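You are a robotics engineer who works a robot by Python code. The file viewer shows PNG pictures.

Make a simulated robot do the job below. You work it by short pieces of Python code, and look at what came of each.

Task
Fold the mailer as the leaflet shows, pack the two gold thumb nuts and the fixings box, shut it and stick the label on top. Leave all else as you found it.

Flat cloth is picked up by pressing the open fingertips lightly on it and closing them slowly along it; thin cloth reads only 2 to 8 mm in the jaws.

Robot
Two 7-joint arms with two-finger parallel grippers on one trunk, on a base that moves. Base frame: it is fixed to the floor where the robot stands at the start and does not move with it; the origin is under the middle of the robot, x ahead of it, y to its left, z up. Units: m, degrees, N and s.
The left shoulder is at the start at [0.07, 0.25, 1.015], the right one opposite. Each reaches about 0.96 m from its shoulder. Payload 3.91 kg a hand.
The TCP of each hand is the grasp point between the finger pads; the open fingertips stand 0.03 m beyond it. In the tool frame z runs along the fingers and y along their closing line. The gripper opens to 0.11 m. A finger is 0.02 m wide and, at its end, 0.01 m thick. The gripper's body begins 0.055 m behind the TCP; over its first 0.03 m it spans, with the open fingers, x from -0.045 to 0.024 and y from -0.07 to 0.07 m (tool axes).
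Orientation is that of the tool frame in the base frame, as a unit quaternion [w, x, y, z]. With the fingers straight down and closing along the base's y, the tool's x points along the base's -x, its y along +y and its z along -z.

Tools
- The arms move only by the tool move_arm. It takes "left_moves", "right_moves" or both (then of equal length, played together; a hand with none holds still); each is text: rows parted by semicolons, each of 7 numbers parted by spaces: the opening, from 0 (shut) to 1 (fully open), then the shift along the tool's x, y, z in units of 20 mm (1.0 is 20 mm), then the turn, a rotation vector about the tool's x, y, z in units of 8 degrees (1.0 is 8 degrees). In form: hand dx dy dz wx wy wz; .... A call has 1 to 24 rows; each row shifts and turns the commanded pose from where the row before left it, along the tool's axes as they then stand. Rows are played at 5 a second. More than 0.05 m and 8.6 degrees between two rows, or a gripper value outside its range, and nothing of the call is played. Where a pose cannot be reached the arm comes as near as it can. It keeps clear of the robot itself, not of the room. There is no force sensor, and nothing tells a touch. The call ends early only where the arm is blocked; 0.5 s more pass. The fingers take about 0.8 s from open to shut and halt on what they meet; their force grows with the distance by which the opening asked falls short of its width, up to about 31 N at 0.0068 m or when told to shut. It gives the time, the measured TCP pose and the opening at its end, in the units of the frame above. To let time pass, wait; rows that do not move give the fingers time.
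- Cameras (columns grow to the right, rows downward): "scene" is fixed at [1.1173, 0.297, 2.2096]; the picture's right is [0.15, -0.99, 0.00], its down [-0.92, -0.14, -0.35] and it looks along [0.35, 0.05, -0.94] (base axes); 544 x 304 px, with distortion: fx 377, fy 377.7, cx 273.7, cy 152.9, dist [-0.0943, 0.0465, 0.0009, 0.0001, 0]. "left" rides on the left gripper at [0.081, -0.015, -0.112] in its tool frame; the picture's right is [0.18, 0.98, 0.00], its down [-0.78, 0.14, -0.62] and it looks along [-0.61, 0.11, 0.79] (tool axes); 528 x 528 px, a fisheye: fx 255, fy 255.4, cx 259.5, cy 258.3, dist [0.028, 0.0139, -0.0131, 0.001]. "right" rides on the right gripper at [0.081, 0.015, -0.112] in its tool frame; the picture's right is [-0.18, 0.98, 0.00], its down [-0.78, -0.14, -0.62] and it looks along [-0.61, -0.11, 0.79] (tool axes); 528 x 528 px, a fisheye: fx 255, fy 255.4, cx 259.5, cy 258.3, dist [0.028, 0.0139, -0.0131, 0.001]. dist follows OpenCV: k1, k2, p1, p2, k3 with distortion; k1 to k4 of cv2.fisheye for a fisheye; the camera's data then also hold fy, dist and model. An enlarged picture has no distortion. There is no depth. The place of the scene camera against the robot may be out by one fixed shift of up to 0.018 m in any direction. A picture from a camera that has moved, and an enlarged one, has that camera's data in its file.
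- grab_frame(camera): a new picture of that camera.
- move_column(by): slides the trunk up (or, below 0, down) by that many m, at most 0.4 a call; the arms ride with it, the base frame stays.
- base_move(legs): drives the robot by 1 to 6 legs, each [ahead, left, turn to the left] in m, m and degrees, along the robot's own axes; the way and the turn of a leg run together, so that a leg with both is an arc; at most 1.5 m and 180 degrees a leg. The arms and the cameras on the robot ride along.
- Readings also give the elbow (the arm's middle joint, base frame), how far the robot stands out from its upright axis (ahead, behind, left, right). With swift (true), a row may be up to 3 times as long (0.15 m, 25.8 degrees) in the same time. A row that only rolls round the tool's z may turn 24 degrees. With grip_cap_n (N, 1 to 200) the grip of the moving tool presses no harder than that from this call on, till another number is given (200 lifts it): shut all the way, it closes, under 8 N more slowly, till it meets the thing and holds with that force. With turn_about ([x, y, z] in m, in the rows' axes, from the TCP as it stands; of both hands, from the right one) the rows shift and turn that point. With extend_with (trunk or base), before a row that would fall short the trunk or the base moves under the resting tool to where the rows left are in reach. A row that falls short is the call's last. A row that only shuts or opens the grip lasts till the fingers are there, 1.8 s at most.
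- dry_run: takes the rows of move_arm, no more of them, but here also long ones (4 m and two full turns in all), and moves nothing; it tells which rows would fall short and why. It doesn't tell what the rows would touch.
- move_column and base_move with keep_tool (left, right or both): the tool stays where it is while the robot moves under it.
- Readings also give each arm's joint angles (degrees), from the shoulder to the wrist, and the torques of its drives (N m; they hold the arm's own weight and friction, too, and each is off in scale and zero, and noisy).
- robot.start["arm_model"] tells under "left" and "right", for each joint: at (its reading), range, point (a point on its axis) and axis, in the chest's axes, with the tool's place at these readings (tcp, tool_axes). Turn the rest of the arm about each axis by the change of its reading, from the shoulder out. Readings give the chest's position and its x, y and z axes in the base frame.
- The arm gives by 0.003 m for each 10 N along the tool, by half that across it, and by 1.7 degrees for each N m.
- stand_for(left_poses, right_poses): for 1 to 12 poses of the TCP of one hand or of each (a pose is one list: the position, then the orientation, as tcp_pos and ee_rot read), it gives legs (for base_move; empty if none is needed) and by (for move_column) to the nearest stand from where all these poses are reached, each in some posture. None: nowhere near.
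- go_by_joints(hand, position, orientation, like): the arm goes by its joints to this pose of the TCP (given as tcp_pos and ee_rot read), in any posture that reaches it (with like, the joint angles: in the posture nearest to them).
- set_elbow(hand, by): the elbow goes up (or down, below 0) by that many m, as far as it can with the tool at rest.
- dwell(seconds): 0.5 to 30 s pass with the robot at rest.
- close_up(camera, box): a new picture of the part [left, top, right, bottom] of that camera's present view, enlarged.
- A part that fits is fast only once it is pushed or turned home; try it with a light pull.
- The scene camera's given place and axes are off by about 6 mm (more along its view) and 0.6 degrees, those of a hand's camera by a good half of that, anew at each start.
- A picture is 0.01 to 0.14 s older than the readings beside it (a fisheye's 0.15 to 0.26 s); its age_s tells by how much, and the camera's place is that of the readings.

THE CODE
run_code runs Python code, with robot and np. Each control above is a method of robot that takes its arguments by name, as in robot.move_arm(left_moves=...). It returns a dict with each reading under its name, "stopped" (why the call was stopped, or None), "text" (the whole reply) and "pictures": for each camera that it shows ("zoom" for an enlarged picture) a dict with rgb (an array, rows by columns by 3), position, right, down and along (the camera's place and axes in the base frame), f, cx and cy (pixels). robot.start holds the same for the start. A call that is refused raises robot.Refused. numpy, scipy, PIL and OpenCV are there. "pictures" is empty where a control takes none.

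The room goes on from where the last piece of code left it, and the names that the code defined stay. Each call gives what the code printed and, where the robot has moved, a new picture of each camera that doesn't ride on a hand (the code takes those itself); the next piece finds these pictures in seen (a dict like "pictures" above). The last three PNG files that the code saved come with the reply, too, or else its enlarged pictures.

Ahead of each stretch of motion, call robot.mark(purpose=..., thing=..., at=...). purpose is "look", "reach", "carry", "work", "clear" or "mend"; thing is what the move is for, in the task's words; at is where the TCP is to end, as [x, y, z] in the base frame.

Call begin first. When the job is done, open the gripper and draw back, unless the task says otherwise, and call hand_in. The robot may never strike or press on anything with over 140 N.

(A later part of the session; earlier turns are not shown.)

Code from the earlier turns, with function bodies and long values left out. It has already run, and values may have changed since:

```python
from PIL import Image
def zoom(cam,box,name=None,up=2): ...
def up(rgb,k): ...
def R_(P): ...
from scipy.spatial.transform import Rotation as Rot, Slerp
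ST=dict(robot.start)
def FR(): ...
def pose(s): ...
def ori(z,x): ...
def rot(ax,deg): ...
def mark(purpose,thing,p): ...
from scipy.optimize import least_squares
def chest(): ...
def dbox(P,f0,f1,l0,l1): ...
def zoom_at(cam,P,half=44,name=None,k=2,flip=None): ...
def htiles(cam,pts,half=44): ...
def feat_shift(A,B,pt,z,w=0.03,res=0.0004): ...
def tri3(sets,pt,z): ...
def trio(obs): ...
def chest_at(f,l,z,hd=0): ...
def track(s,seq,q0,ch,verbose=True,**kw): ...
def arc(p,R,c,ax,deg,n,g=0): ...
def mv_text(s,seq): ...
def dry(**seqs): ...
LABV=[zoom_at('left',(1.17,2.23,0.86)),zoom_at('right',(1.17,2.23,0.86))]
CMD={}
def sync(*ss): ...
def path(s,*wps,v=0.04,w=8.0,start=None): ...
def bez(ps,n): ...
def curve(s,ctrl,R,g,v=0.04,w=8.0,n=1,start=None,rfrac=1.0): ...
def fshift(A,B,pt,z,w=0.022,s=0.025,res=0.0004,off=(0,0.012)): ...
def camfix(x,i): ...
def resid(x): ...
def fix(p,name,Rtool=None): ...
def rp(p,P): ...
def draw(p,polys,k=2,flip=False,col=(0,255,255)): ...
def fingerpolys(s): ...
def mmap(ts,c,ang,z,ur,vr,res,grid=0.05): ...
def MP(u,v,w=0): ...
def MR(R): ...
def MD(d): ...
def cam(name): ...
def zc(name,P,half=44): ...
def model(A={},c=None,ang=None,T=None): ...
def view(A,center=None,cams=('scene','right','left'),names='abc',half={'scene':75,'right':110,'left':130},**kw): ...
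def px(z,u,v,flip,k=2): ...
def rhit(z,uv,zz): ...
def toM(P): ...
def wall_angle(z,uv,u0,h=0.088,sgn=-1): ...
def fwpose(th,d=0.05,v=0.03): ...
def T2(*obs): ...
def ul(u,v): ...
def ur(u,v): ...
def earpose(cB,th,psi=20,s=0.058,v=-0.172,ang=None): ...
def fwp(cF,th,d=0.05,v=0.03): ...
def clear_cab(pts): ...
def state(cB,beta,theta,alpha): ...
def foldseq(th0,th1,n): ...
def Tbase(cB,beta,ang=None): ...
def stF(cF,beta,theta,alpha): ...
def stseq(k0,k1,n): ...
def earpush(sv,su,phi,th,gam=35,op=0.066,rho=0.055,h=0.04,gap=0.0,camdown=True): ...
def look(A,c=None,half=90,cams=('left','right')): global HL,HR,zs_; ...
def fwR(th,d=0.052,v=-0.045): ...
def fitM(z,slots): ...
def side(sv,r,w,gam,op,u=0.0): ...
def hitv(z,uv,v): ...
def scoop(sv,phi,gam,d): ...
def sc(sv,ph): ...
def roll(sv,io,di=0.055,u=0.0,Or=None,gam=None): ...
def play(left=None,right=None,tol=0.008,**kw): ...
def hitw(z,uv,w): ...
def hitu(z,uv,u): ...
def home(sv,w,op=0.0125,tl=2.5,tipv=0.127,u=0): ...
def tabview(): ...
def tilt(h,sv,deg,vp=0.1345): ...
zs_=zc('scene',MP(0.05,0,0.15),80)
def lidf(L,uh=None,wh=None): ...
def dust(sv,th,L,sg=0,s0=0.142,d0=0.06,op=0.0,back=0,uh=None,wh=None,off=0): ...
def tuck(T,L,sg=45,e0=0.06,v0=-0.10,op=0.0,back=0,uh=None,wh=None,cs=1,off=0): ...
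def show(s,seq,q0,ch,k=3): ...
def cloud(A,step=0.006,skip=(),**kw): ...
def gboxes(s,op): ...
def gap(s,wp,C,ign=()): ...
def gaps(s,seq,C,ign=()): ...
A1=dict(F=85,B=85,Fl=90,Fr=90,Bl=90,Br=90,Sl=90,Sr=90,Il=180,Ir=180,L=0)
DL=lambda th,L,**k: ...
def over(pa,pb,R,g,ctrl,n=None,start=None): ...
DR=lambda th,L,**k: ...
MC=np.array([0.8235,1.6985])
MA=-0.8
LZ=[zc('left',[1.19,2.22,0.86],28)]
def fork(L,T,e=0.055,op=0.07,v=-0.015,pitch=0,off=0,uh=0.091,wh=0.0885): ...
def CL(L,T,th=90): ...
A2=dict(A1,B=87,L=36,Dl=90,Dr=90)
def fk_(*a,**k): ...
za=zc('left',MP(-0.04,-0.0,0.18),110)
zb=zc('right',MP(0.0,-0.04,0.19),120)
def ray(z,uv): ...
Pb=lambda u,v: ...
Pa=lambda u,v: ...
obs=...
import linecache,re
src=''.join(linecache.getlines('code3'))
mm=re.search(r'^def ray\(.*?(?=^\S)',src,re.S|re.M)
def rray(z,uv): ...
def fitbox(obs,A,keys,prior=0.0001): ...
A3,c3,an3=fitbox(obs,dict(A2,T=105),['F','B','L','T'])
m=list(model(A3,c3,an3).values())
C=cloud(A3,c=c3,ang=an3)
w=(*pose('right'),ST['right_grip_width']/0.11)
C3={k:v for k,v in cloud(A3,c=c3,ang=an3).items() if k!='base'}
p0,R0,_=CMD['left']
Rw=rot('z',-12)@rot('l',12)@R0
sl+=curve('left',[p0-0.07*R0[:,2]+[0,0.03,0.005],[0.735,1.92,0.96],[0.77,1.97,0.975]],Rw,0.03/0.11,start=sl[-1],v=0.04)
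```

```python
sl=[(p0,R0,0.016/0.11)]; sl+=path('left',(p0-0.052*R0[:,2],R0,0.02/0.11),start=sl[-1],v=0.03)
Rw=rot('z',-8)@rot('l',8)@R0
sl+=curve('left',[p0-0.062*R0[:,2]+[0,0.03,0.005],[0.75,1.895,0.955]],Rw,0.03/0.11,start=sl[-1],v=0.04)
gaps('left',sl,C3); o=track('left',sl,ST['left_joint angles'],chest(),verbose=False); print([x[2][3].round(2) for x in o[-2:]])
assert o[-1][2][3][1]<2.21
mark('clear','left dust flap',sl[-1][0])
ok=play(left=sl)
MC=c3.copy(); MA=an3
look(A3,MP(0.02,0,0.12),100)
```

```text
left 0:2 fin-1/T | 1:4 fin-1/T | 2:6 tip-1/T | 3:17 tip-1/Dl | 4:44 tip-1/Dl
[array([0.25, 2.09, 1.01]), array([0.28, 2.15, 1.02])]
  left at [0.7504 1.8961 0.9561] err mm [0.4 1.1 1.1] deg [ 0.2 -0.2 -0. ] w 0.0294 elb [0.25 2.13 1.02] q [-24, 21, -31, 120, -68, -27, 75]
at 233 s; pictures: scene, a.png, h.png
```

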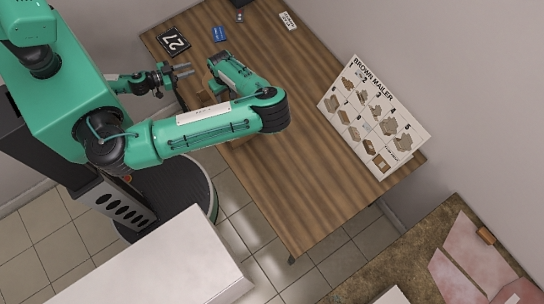

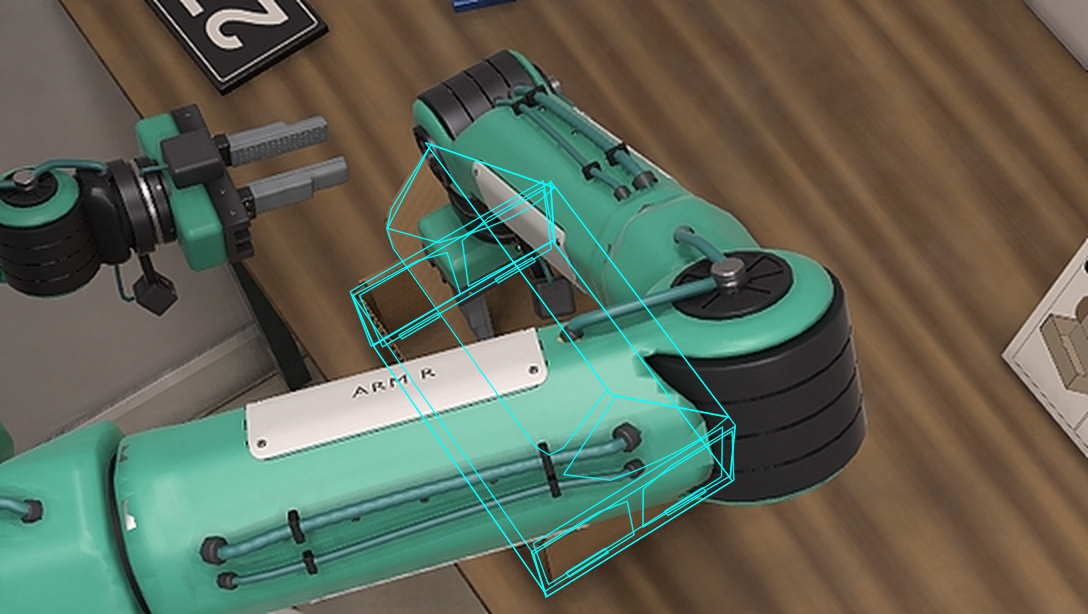

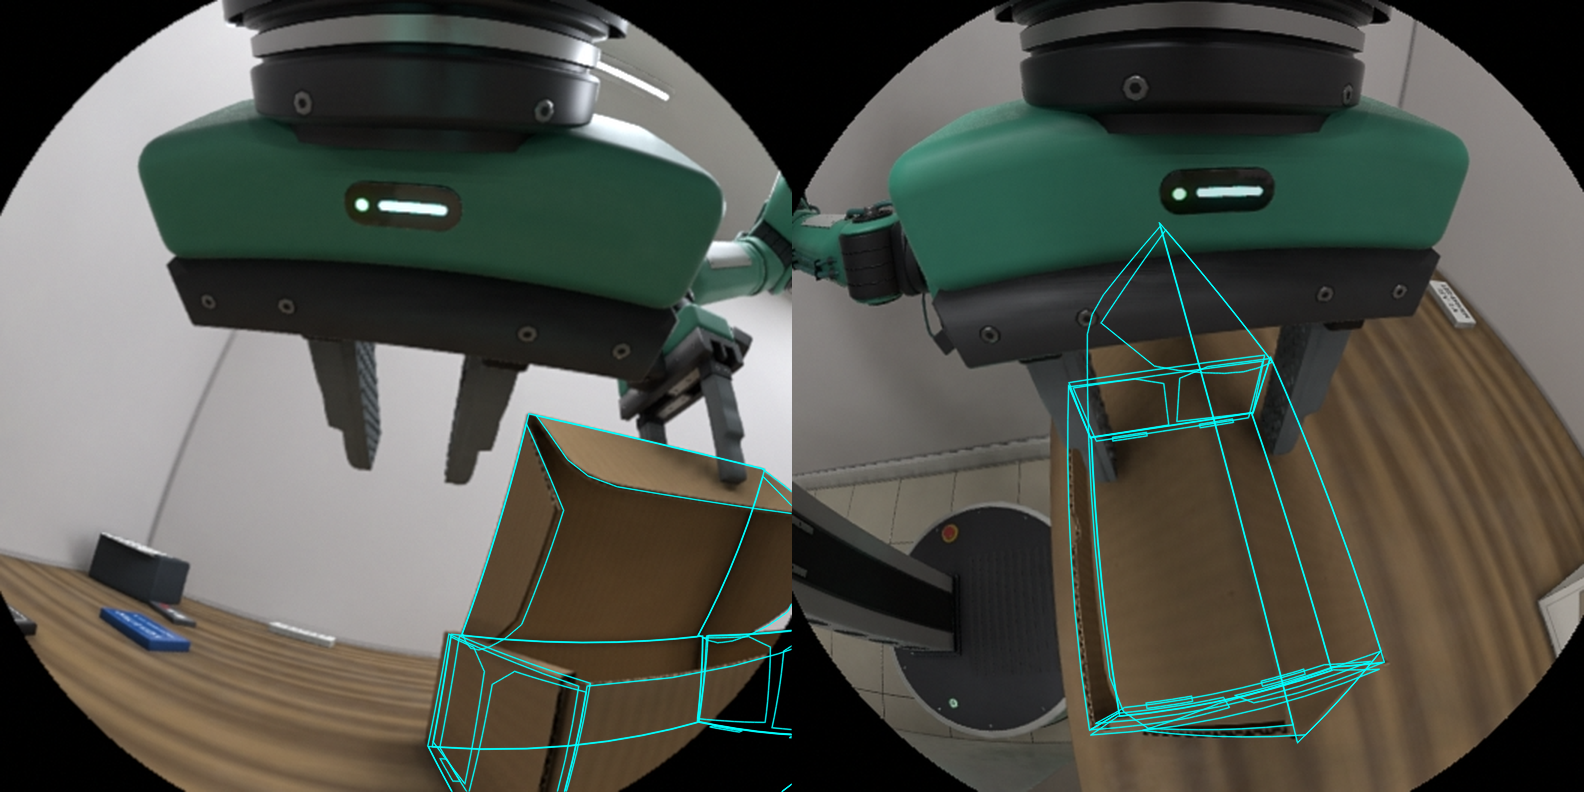

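```python
za=zc('left',MP(-0.05,0.12,0.08),100); zb=zc('right',MP(0.0,-0.04,0.19),120)
m=list(model(A3).values())
Image.fromarray(np.hstack([draw(p,[],1.4,True) for p in(za,zb)])).save('z.png')
Image.fromarray(np.hstack([draw(p,m,1.4,True) for p in(za,zb)])).save('h.png')
```

```text
at 233 s; pictures: z.png, h.png
```

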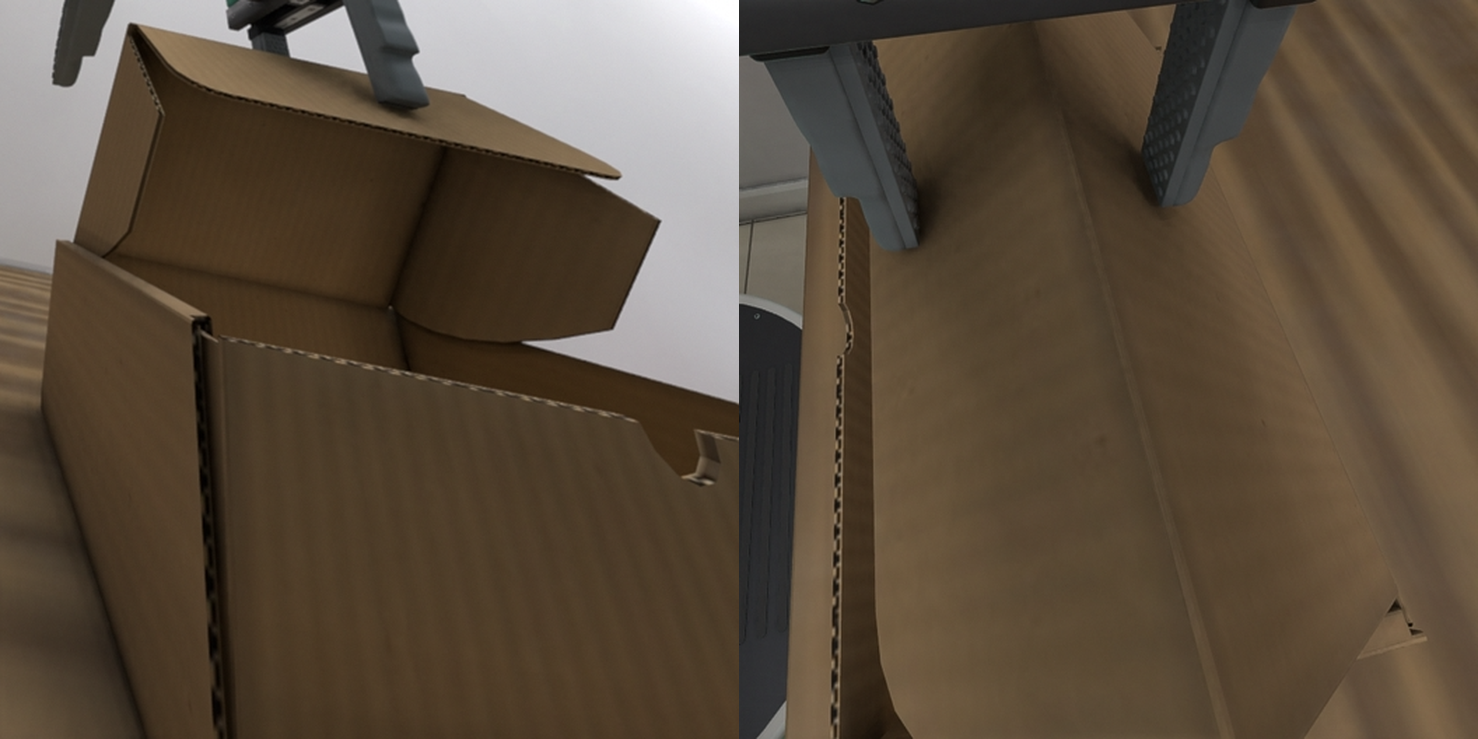

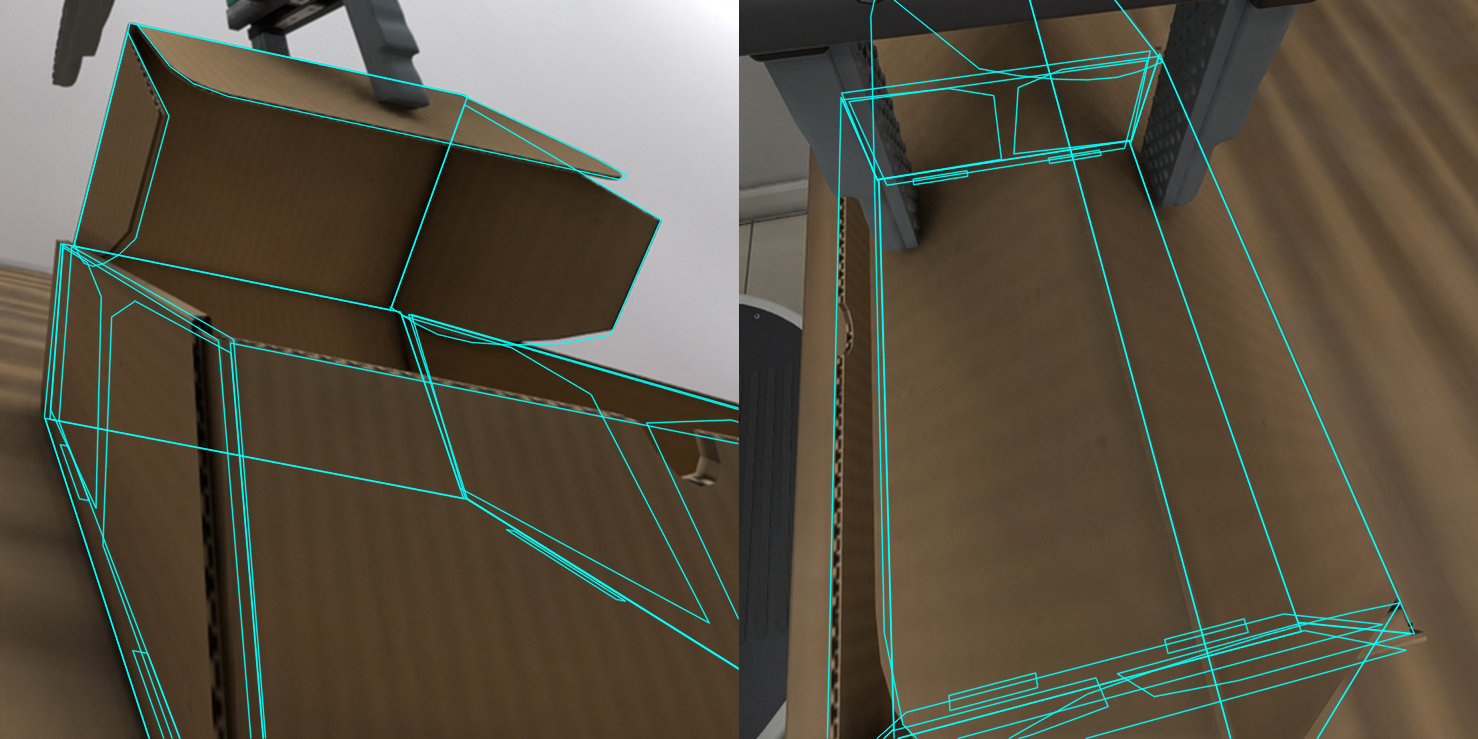

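```python
Hh=model(A3)['L'][:2].mean(0); axv=MR(np.eye(3))[:,1]; print(Hh)
P0,R0_,g0=CMD['right']
def swing(a,g=None):
    Q=Rot.from_rotvec(-axv*np.radians(a)).as_matrix(); return Hh+Q@(P0-Hh),Q@R0_,g0 if g is None else g
sq=[swing(a) for a in np.linspace(0,26,6)[1:]]
print(toM(sq[-1][0]),sq[-1][1][:,2]); show('right',sq+[swing(33)],ST['right_joint angles'],chest(),2)
mark('work','lid of the mailer',swing(33)[0])
ok=play(right=sq)
A4=dict(A3,L=A3['L']+26)
za=zc('left',MP(-0.05,0.12,0.08),100); zb=zc('right',MP(-0.07,-0.05,0.11),110)
m=[v for k,v in model(A4).items() if k in('L','T','F')]
Image.fromarray(np.hstack([draw(p,m,1.4,True) for p in(za,zb)])).save('z.png')
```

```text
[0.91923655 1.69770444 0.87027735]
[-0.05257233 -0.01647258  0.16523511] [ 0.43836882 -0.00142944 -0.89879405]
   0 [  93.   24. -125.  113.   73.  -59.    8.] e 0.000 elb [0.79 1.37 1.38] wr [0.79 1.68 1.18] cab 0.43
   2 [  89.   23. -127.  118.   53.  -64.   23.] e 0.000 elb [0.8  1.37 1.35] wr [0.74 1.68 1.16] cab 0.41
   4 [  84.   21. -129.  121.   35.  -72.   35.] e 0.000 elb [0.8  1.39 1.32] wr [0.69 1.68 1.12] cab 0.36
   5 [  80.   19. -132.  121.   25.  -78.   40.] e 0.000 elb [0.8  1.4  1.29] wr [0.66 1.68 1.09] cab 0.34
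  right at [0.7704 1.6834 0.946 ] err mm [-3.5  1.7 -1.7] deg [-0.2 -0.3  0.1] w 0.0646 elb [0.8  1.39 1.31] q [83, 20, -129, 122, 34, -73, 35]
at 235 s; pictures: scene, z.png
```

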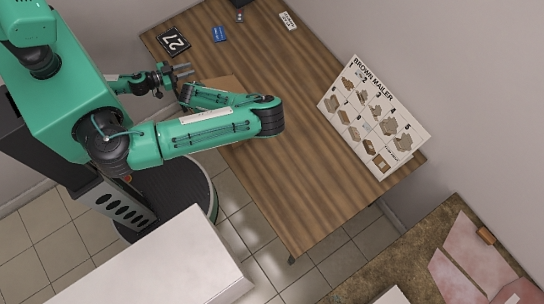

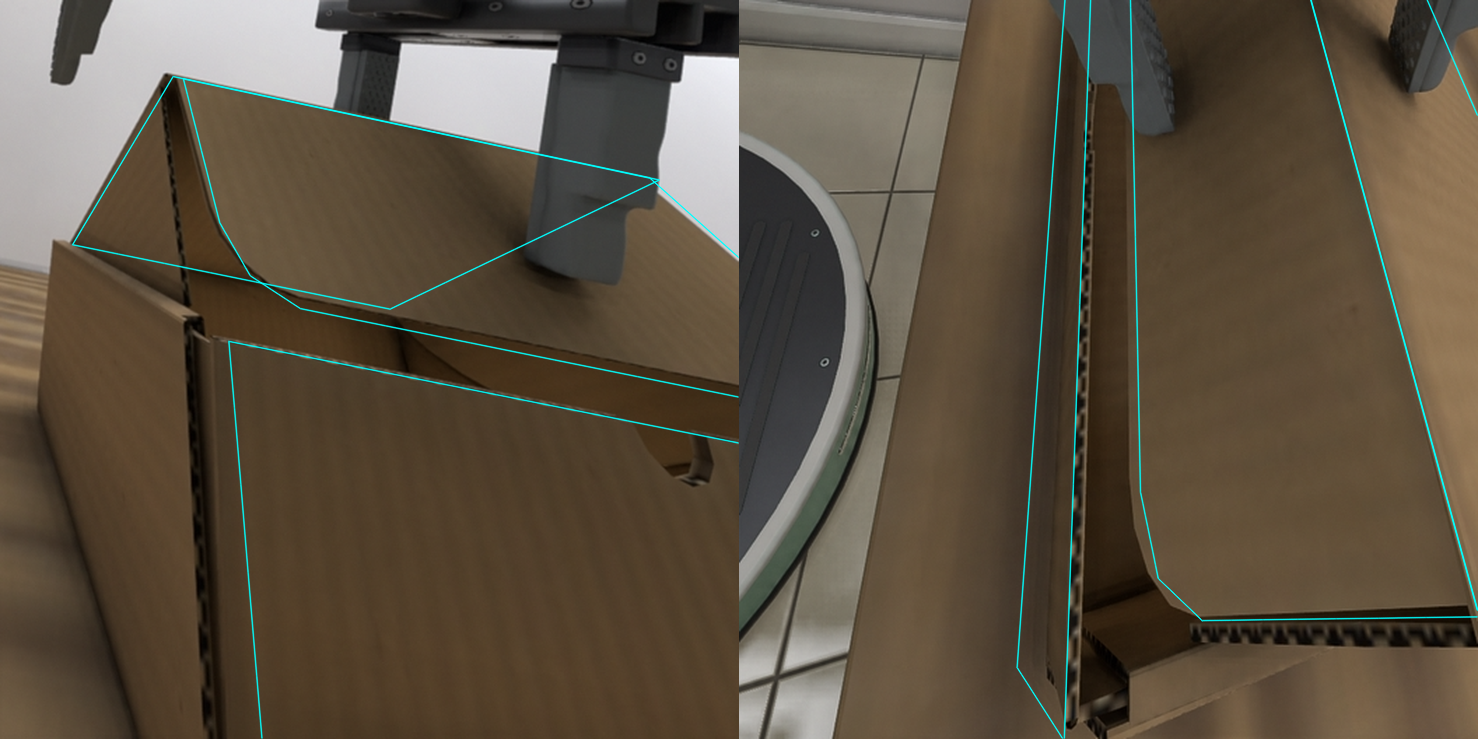

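```python
ok=play(right=[swing(30),swing(34)])
A4=dict(A3,L=A3['L']+33.3)
za=zc('left',MP(-0.05,0.12,0.08),100); zb=zc('right',MP(-0.07,-0.05,0.09),110)
m=[v for k,v in model(A4).items() if k in('L','T','F')]
Image.fromarray(np.hstack([draw(p,[],1.4,True) for p in(za,zb)])).save('z.png')
p,R,g=CMD['right']; err=pose('right')[0]-p
tipA=p+R@np.array([0,-(g*0.11/2+0.005),0.0235]); print('y',R[:,1],'tipA',toM(tipA),np.linalg.norm((tipA-Hh)[[0,2]]))
def pressA(c,pitch,op):
    gm=np.radians(pitch); R=MR(ori([np.sin(gm),0,-np.cos(gm)],[0,-1,0])); return c-R@np.array([0,-(op/2+0.005),0.0235]),R,op/0.11
def about(P,a): return Hh+Rot.from_rotvec(-axv*np.radians(a)).as_matrix()@(P-Hh)
fin=[pressA(about(tipA,a),pt,op) for a,pt,op in[(1,28,0.072),(4,21,0.08),(9,15,0.085),(14,9,0.085),(19,4,0.085),(23,0,0.085)]]
for w,a in zip(fin,(1,4,9,14,19,23)):
    C=cloud(dict(A4,L=A4['L']+a,T=97)); w2=(w[0]+err,*w[1:]); print(toM(w2[0]).round(4),gap('right',w2,{'F':C['F']}),gap('right',w2,{'L':C['L']}))
```

```text
right at [0.7632 1.6838 0.9249] err mm [-1.3  2.1 -1.9] deg [-0.2 -0.1  0.1] w 0.0647 elb [0.79 1.4  1.27] q [76, 20, -130, 121, 22, -81, 38]
y [-0.8289508   0.01340474 -0.55916088] tipA [-0.01812437 -0.01686854  0.14546209] 0.12503611994518998
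[-0.0677 -0.0148  0.1432] (np.float64(0.008546076236423747), 'tip+1', 'F') (np.float64(-0.0012973782490108333), 'tip-1', 'L')
[-0.0736 -0.0148  0.1415] (np.float64(0.015793486991281927), 'tip+1', 'F') (np.float64(-0.001251307682848478), 'tip-1', 'L')
[-0.0791 -0.0148  0.136 ] (np.float64(0.024432379792528075), 'tip+1', 'F') (np.float64(-0.0009267624814217148), 'tip-1', 'L')
[-0.0807 -0.0148  0.1308] (np.float64(0.02930489613161504), 'tip+1', 'F') (np.float64(-0.0001750215836100993), 'tip-1', 'L')
[-0.0812 -0.0148  0.1245] (np.float64(0.032120981829422496), 'tip+1', 'F') (np.float64(1.7187629054159128e-05), 'tip-1', 'L')
[-0.0807 -0.0148  0.1192] (np.float64(0.033460811093768784), 'tip+1', 'F') (np.float64(0.0007292334384235576), 'tip-1', 'L')
at 235 s; pictures: scene, z.png
```

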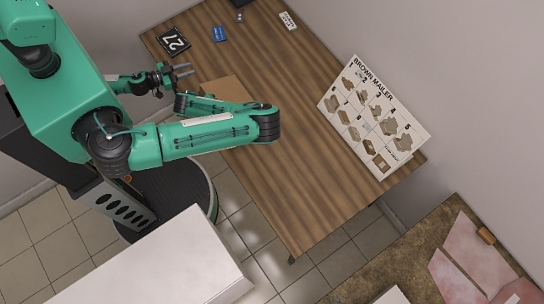

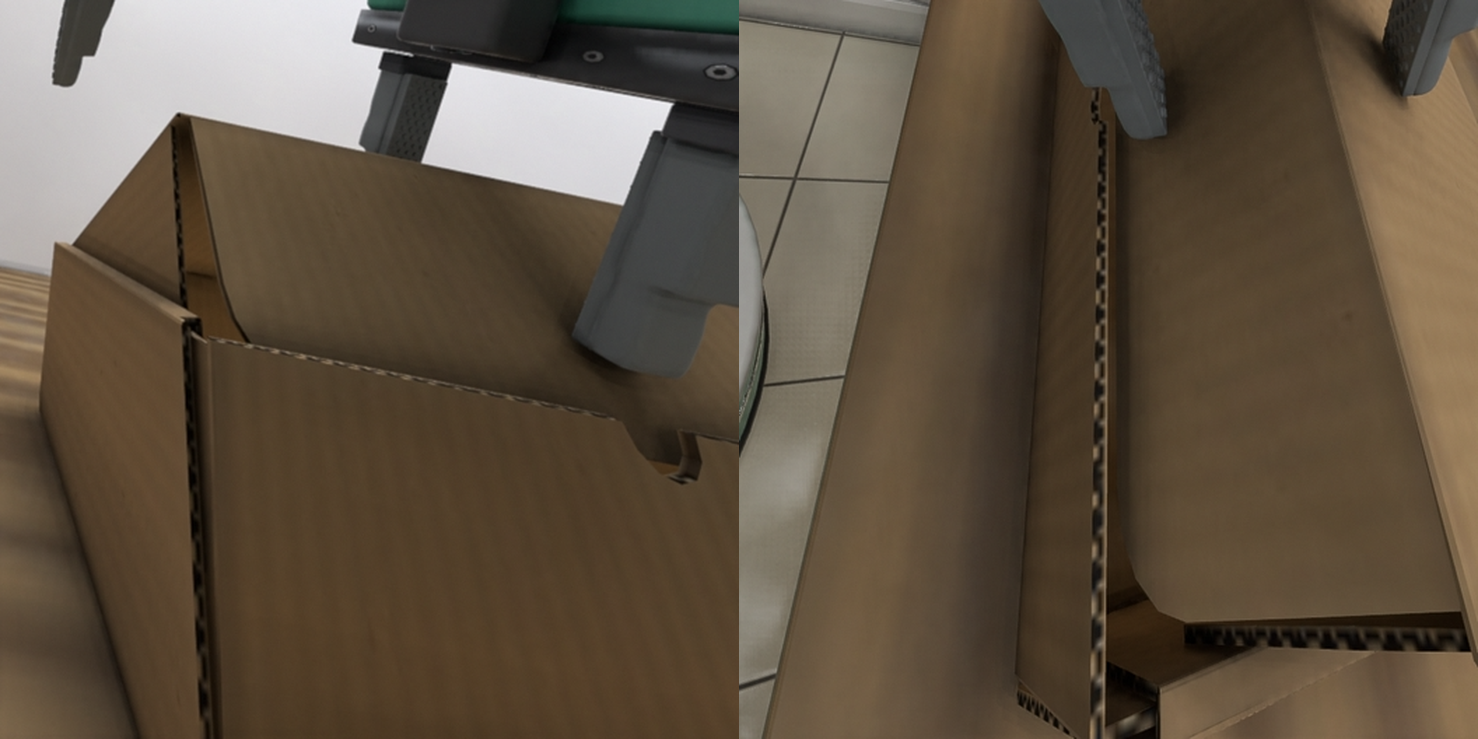

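```python
op=g*0.11
sch=[(1.5,27),(5,20),(10,14),(15,9),(20,5),(24,3)]
fin=[pressA(about(tipA,a),pt,op) for a,pt in sch]
for w,(a,_) in zip(fin,sch):
    C=cloud(dict(A4,L=A4['L']+a,T=97)); w2=(w[0]+err,*w[1:]); print(toM(w2[0]).round(4),gap('right',w2,{'F':C['F']}))
mark('work','lid of the mailer',fin[-1][0])
ok=play(right=fin)
print(toM(pose('right')[0]))
A5=dict(A1,F=86,B=88,L=91,T=86,Dl=89,Dr=89)
look(A5,MP(0,0,0.06),90)
za=zc('left',MP(-0.05,0.12,0.08),100); zb=zc('right',MP(-0.05,-0.08,0.09),130)
Image.fromarray(np.hstack([draw(p,[],1.4,True) for p in(za,zb)])).save('z.png')
```

```text
[-0.0645 -0.0148  0.1448] (np.float64(0.010069992738071111), 'tip+1', 'F')
[-0.0668 -0.0148  0.1432] (np.float64(0.014015059636905363), 'tip+1', 'F')
[-0.0694 -0.0148  0.1373] (np.float64(0.012904531165709504), 'tip+1', 'F')
[-0.0708 -0.0148  0.1304] (np.float64(0.01148467937769764), 'tip+1', 'F')
[-0.0714 -0.0148  0.1224] (np.float64(0.01126166416869048), 'tip+1', 'F')
[-0.0715 -0.0148  0.1151] (np.float64(0.0122845631080852), 'tip+1', 'F')
  right at [0.7551 1.6837 0.8978] err mm [-1.1  2.3 -1.6] deg [-0.1 -0.2  0.1] w 0.0642 elb [0.79 1.37 1.28] q [78, 23, -124, 111, 59, -60, 14]
[-0.07131002 -0.01454741  0.1153    ]
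at 237 s; pictures: scene, a.png, h.png, z.png
```

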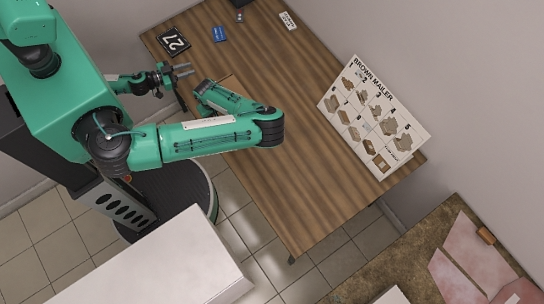

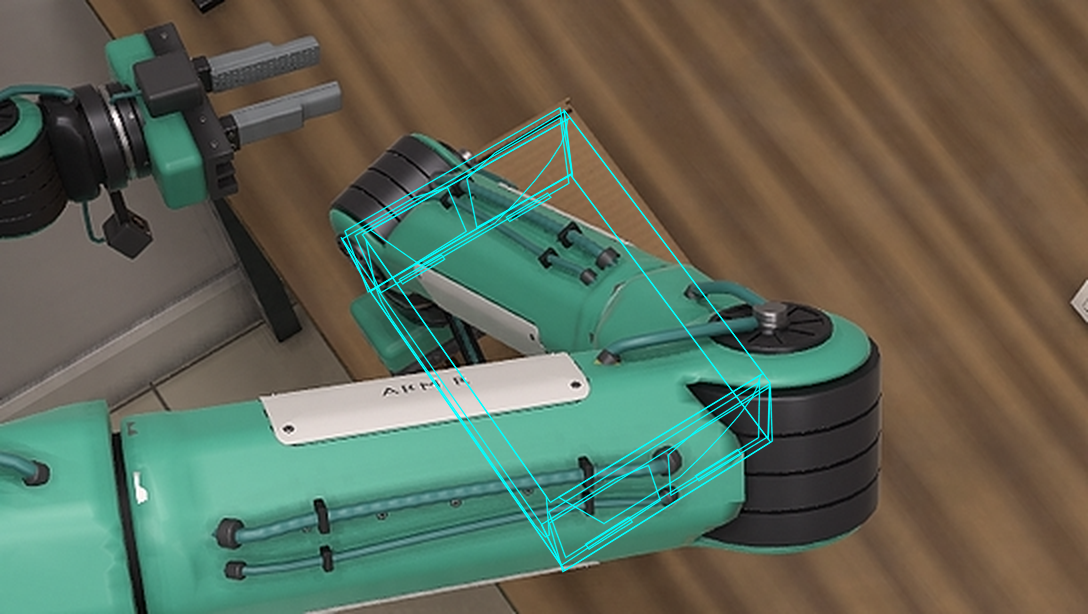

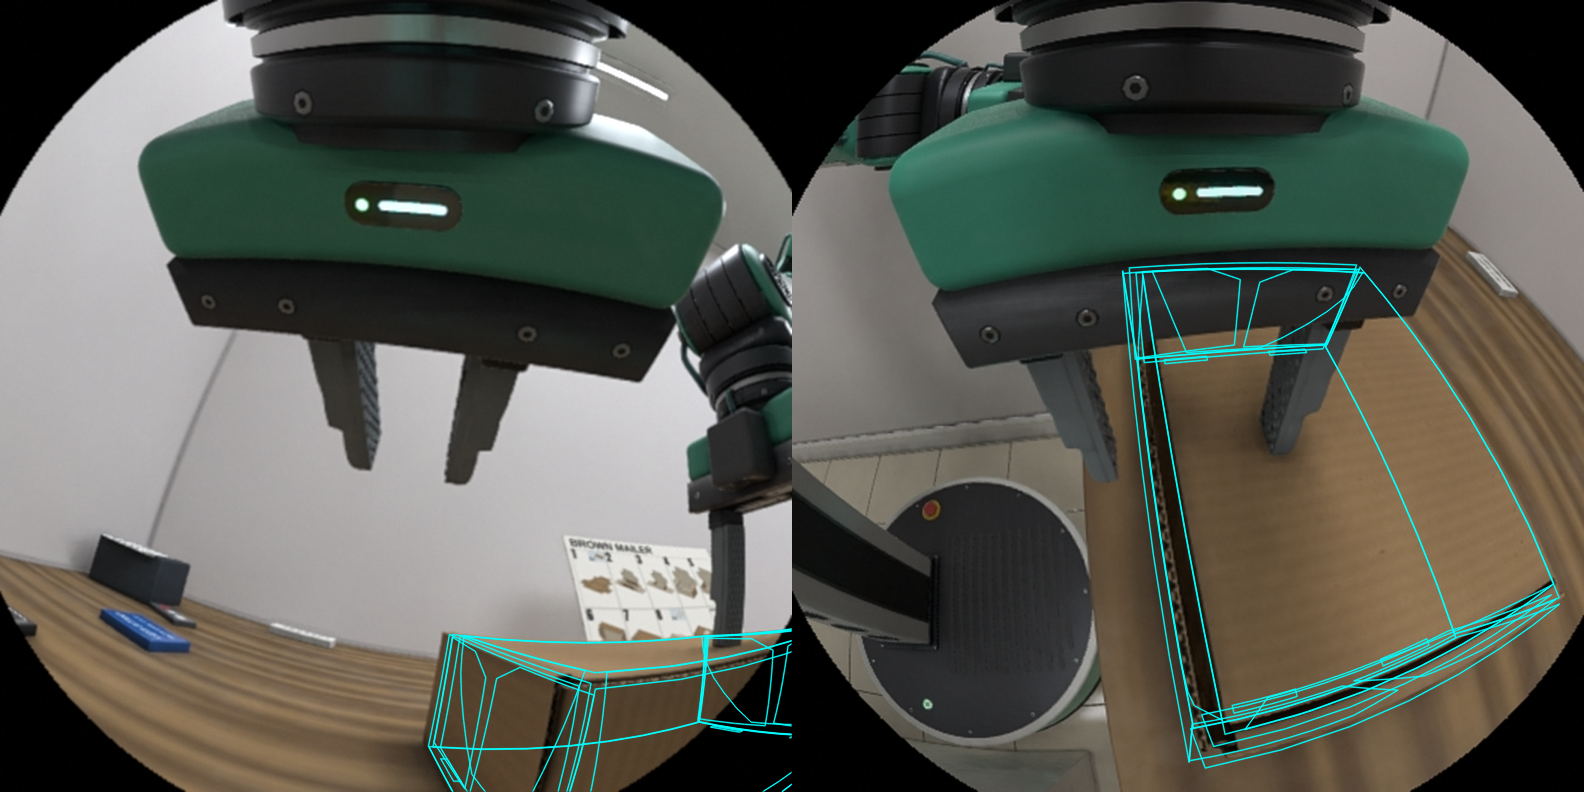

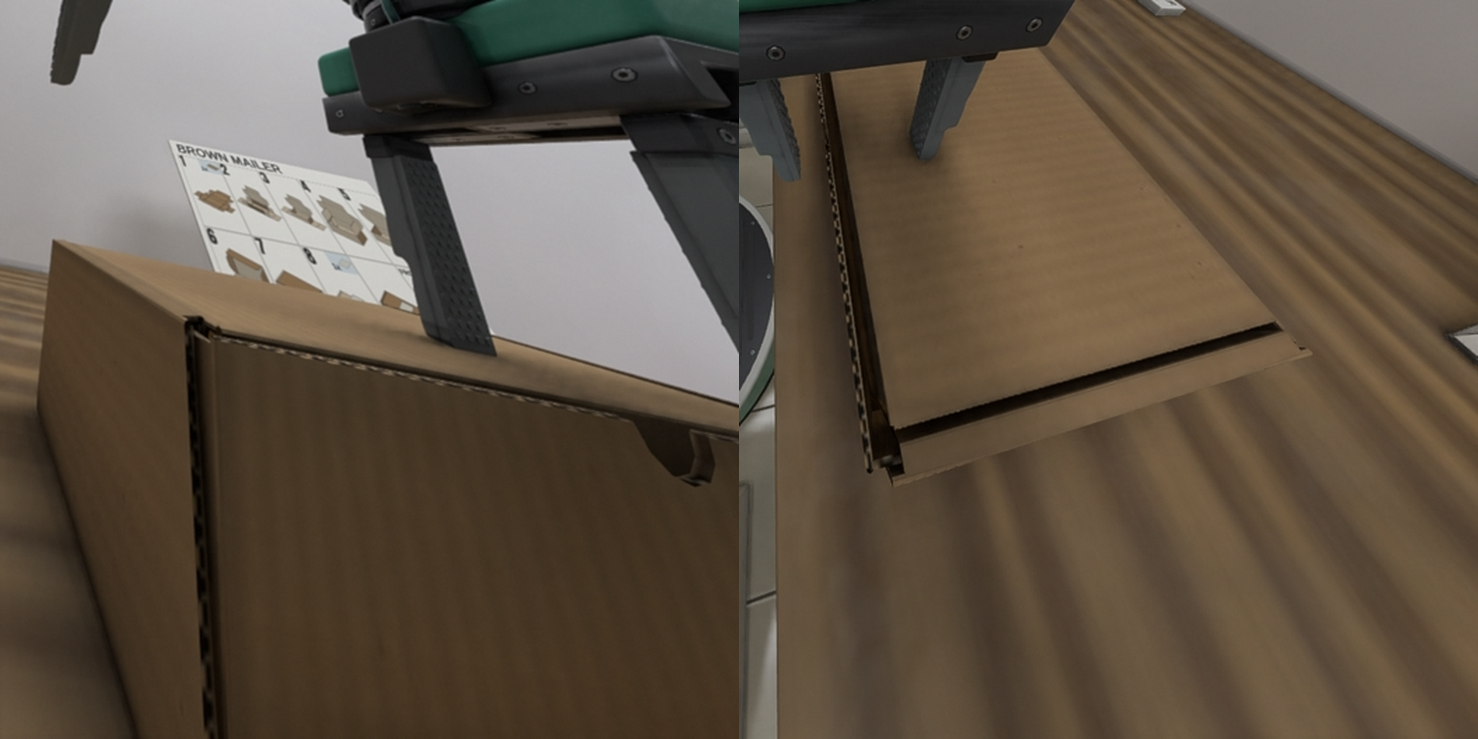

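```python
p,R,g=CMD['right']
ok=play(right=[(p-[0,0,0.004],R,g)])
mark('clear','lid of the mailer',p+[0,0,0.03])
ok=play(right=[(p+[0,0,0.008],R,g),(p+[0,-0.005,0.03],R,g)])
za=zc('left',MP(-0.05,0.12,0.08),100); zb=zc('right',MP(-0.02,-0.06,0.09),130)
Image.fromarray(np.hstack([draw(p,[],1.4,True) for p in(za,zb)])).save('z.png')
LZ.append(zc('left',[1.19,2.22,0.84],30)); Image.fromarray(draw(LZ[-1],[],2,True)).save('h.png')
```

```text
right at [0.7544 1.6835 0.8949] err mm [-1.9  2.1 -0.5] deg [-0.1 -0.3  0.1] w 0.0642 elb [0.79 1.37 1.28] q [78, 23, -125, 111, 58, -60, 14]
  right at [0.7534 1.6777 0.9293] err mm [-2.9  1.4 -0.1] deg [-0.  -0.2 -0. ] w 0.0641 elb [0.79 1.36 1.3 ] q [82, 25, -123, 116, 61, -62, 13]
at 238 s; pictures: scene, z.png, h.png
```

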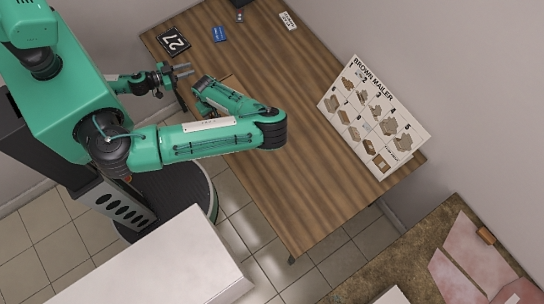

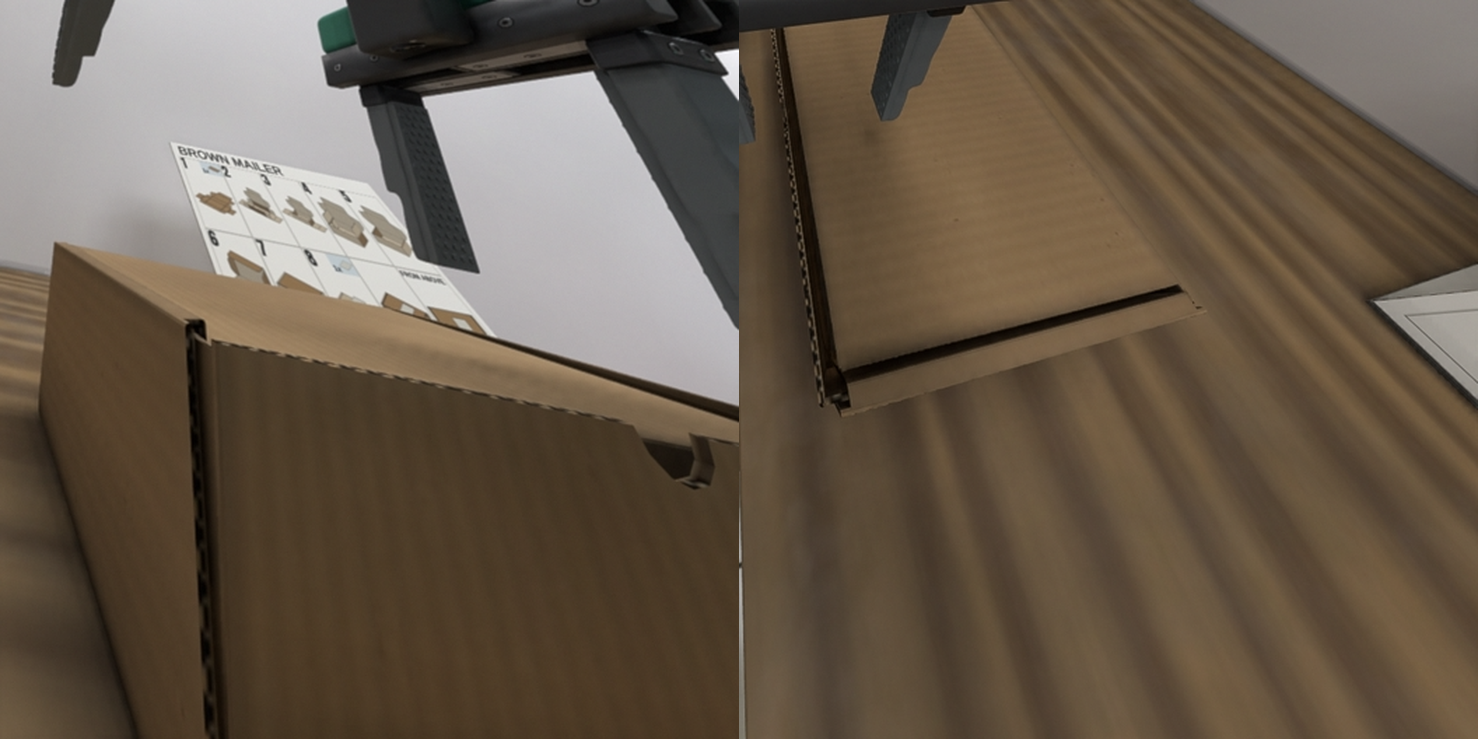

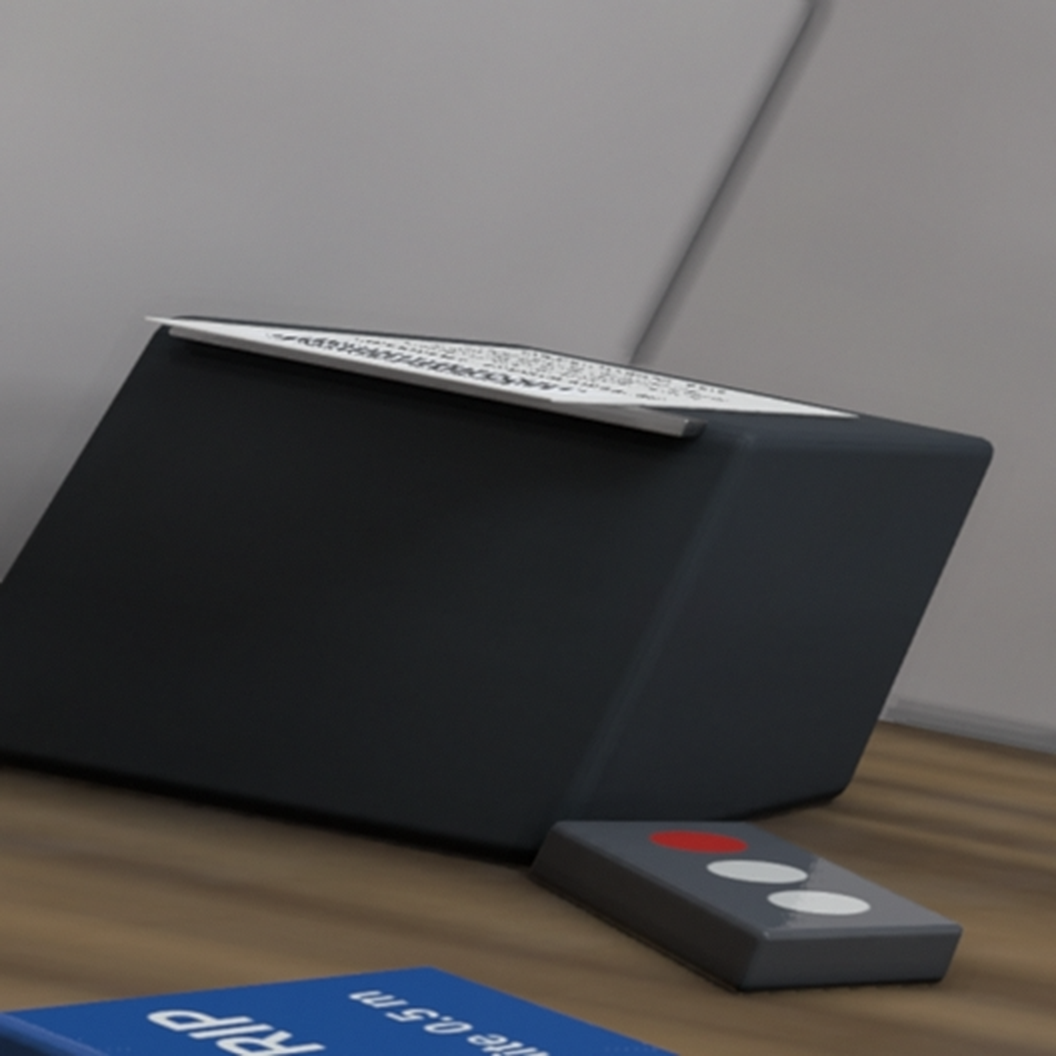

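```python
q=lambda i,u,v:(LZ[i],px(LZ[i],u,v,True,2))
nr,e1=T2(q(0,326,615),q(1,552,401)); fr,e2=T2(q(0,887,496),q(1,858,416)); br,e3=T2(q(0,528,603),q(1,685,423)); cr,e4=T2(q(0,622,612),q(1,745,438))
print(nr.round(4),e1,fr.round(4),e2,br.round(4),e3,cr.round(4),e4)
zl=(nr[2]+fr[2])/2
fl=rhit(*q(0,531,427),zl); print('fl',fl.round(4),np.linalg.norm(fl-fr),np.linalg.norm(fr-nr),np.degrees(np.arctan2(*(fr-nr)[1::-1])),np.degrees(np.arctan2(*(fl-fr)[1::-1])))
print(type(LABV),len(LABV))
ims=[]
for z in LABV:
    z=z[0] if isinstance(z,(tuple,list)) else z
    ims.append(draw(z,[[nr],[fr],[fl],[br]],1,False))
Image.fromarray(np.hstack(ims)).save('z.png')
zs_=zc('scene',[1.2,1.25,0.86],28); up(zs_['rgb'],2).save('a.png')
```

```text
[1.1245 2.1994 0.8563] 0.0005796031964381159 [1.2371 2.2008 0.8567] 0.0006587914019274744 [1.1487 2.1883 0.8555] 0.0008252085805646474 [1.1589 2.1813 0.8539] 0.00037004299193395967
fl [1.2396 2.2791 0.8565] 0.07835517515409177 0.11258534502150956 0.6985727106962593 88.16094734748444
<class 'list'> 3
at 238 s; pictures: z.png, a.png
```

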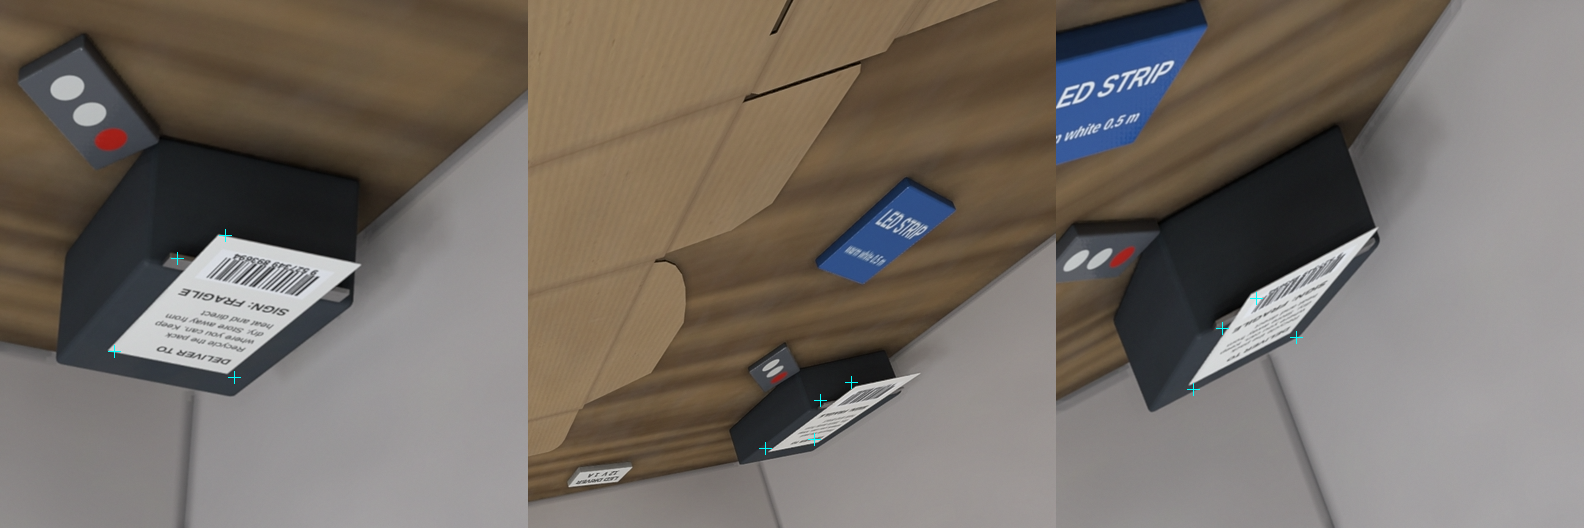

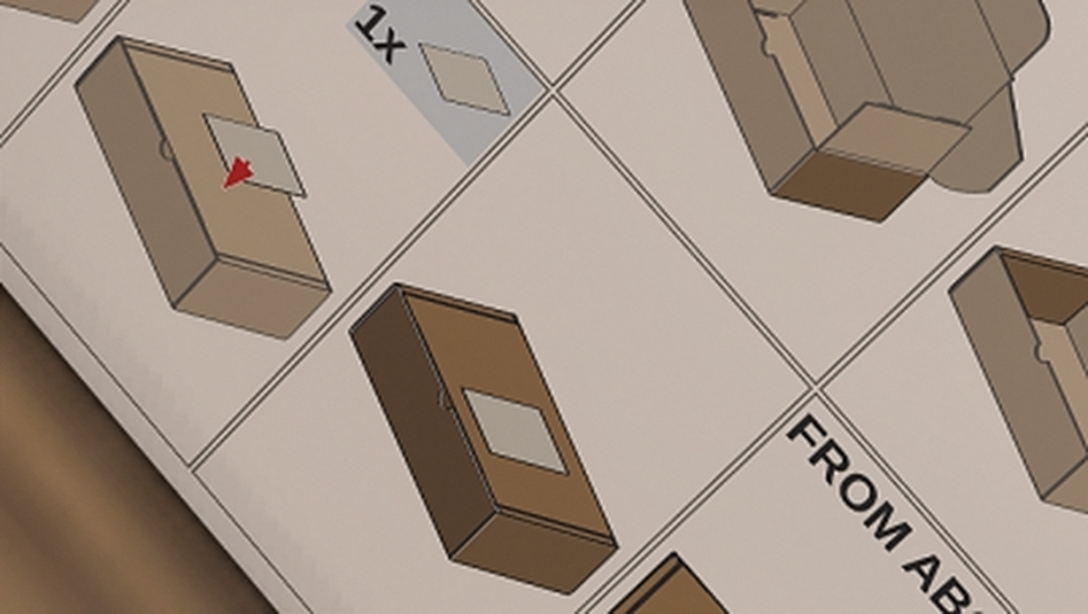

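```python
S=cam('scene'); zz=zoom('scene',[358,146,406,173]); up(zz['rgb'],2).save('a.png'); print(zz['rgb'].shape)
zz2=zoom('scene',[348,134,392,159]); up(zz2['rgb'],2).save('z.png')
```

```text
(307, 544, 3)
at 238 s; pictures: a.png, z.png
```

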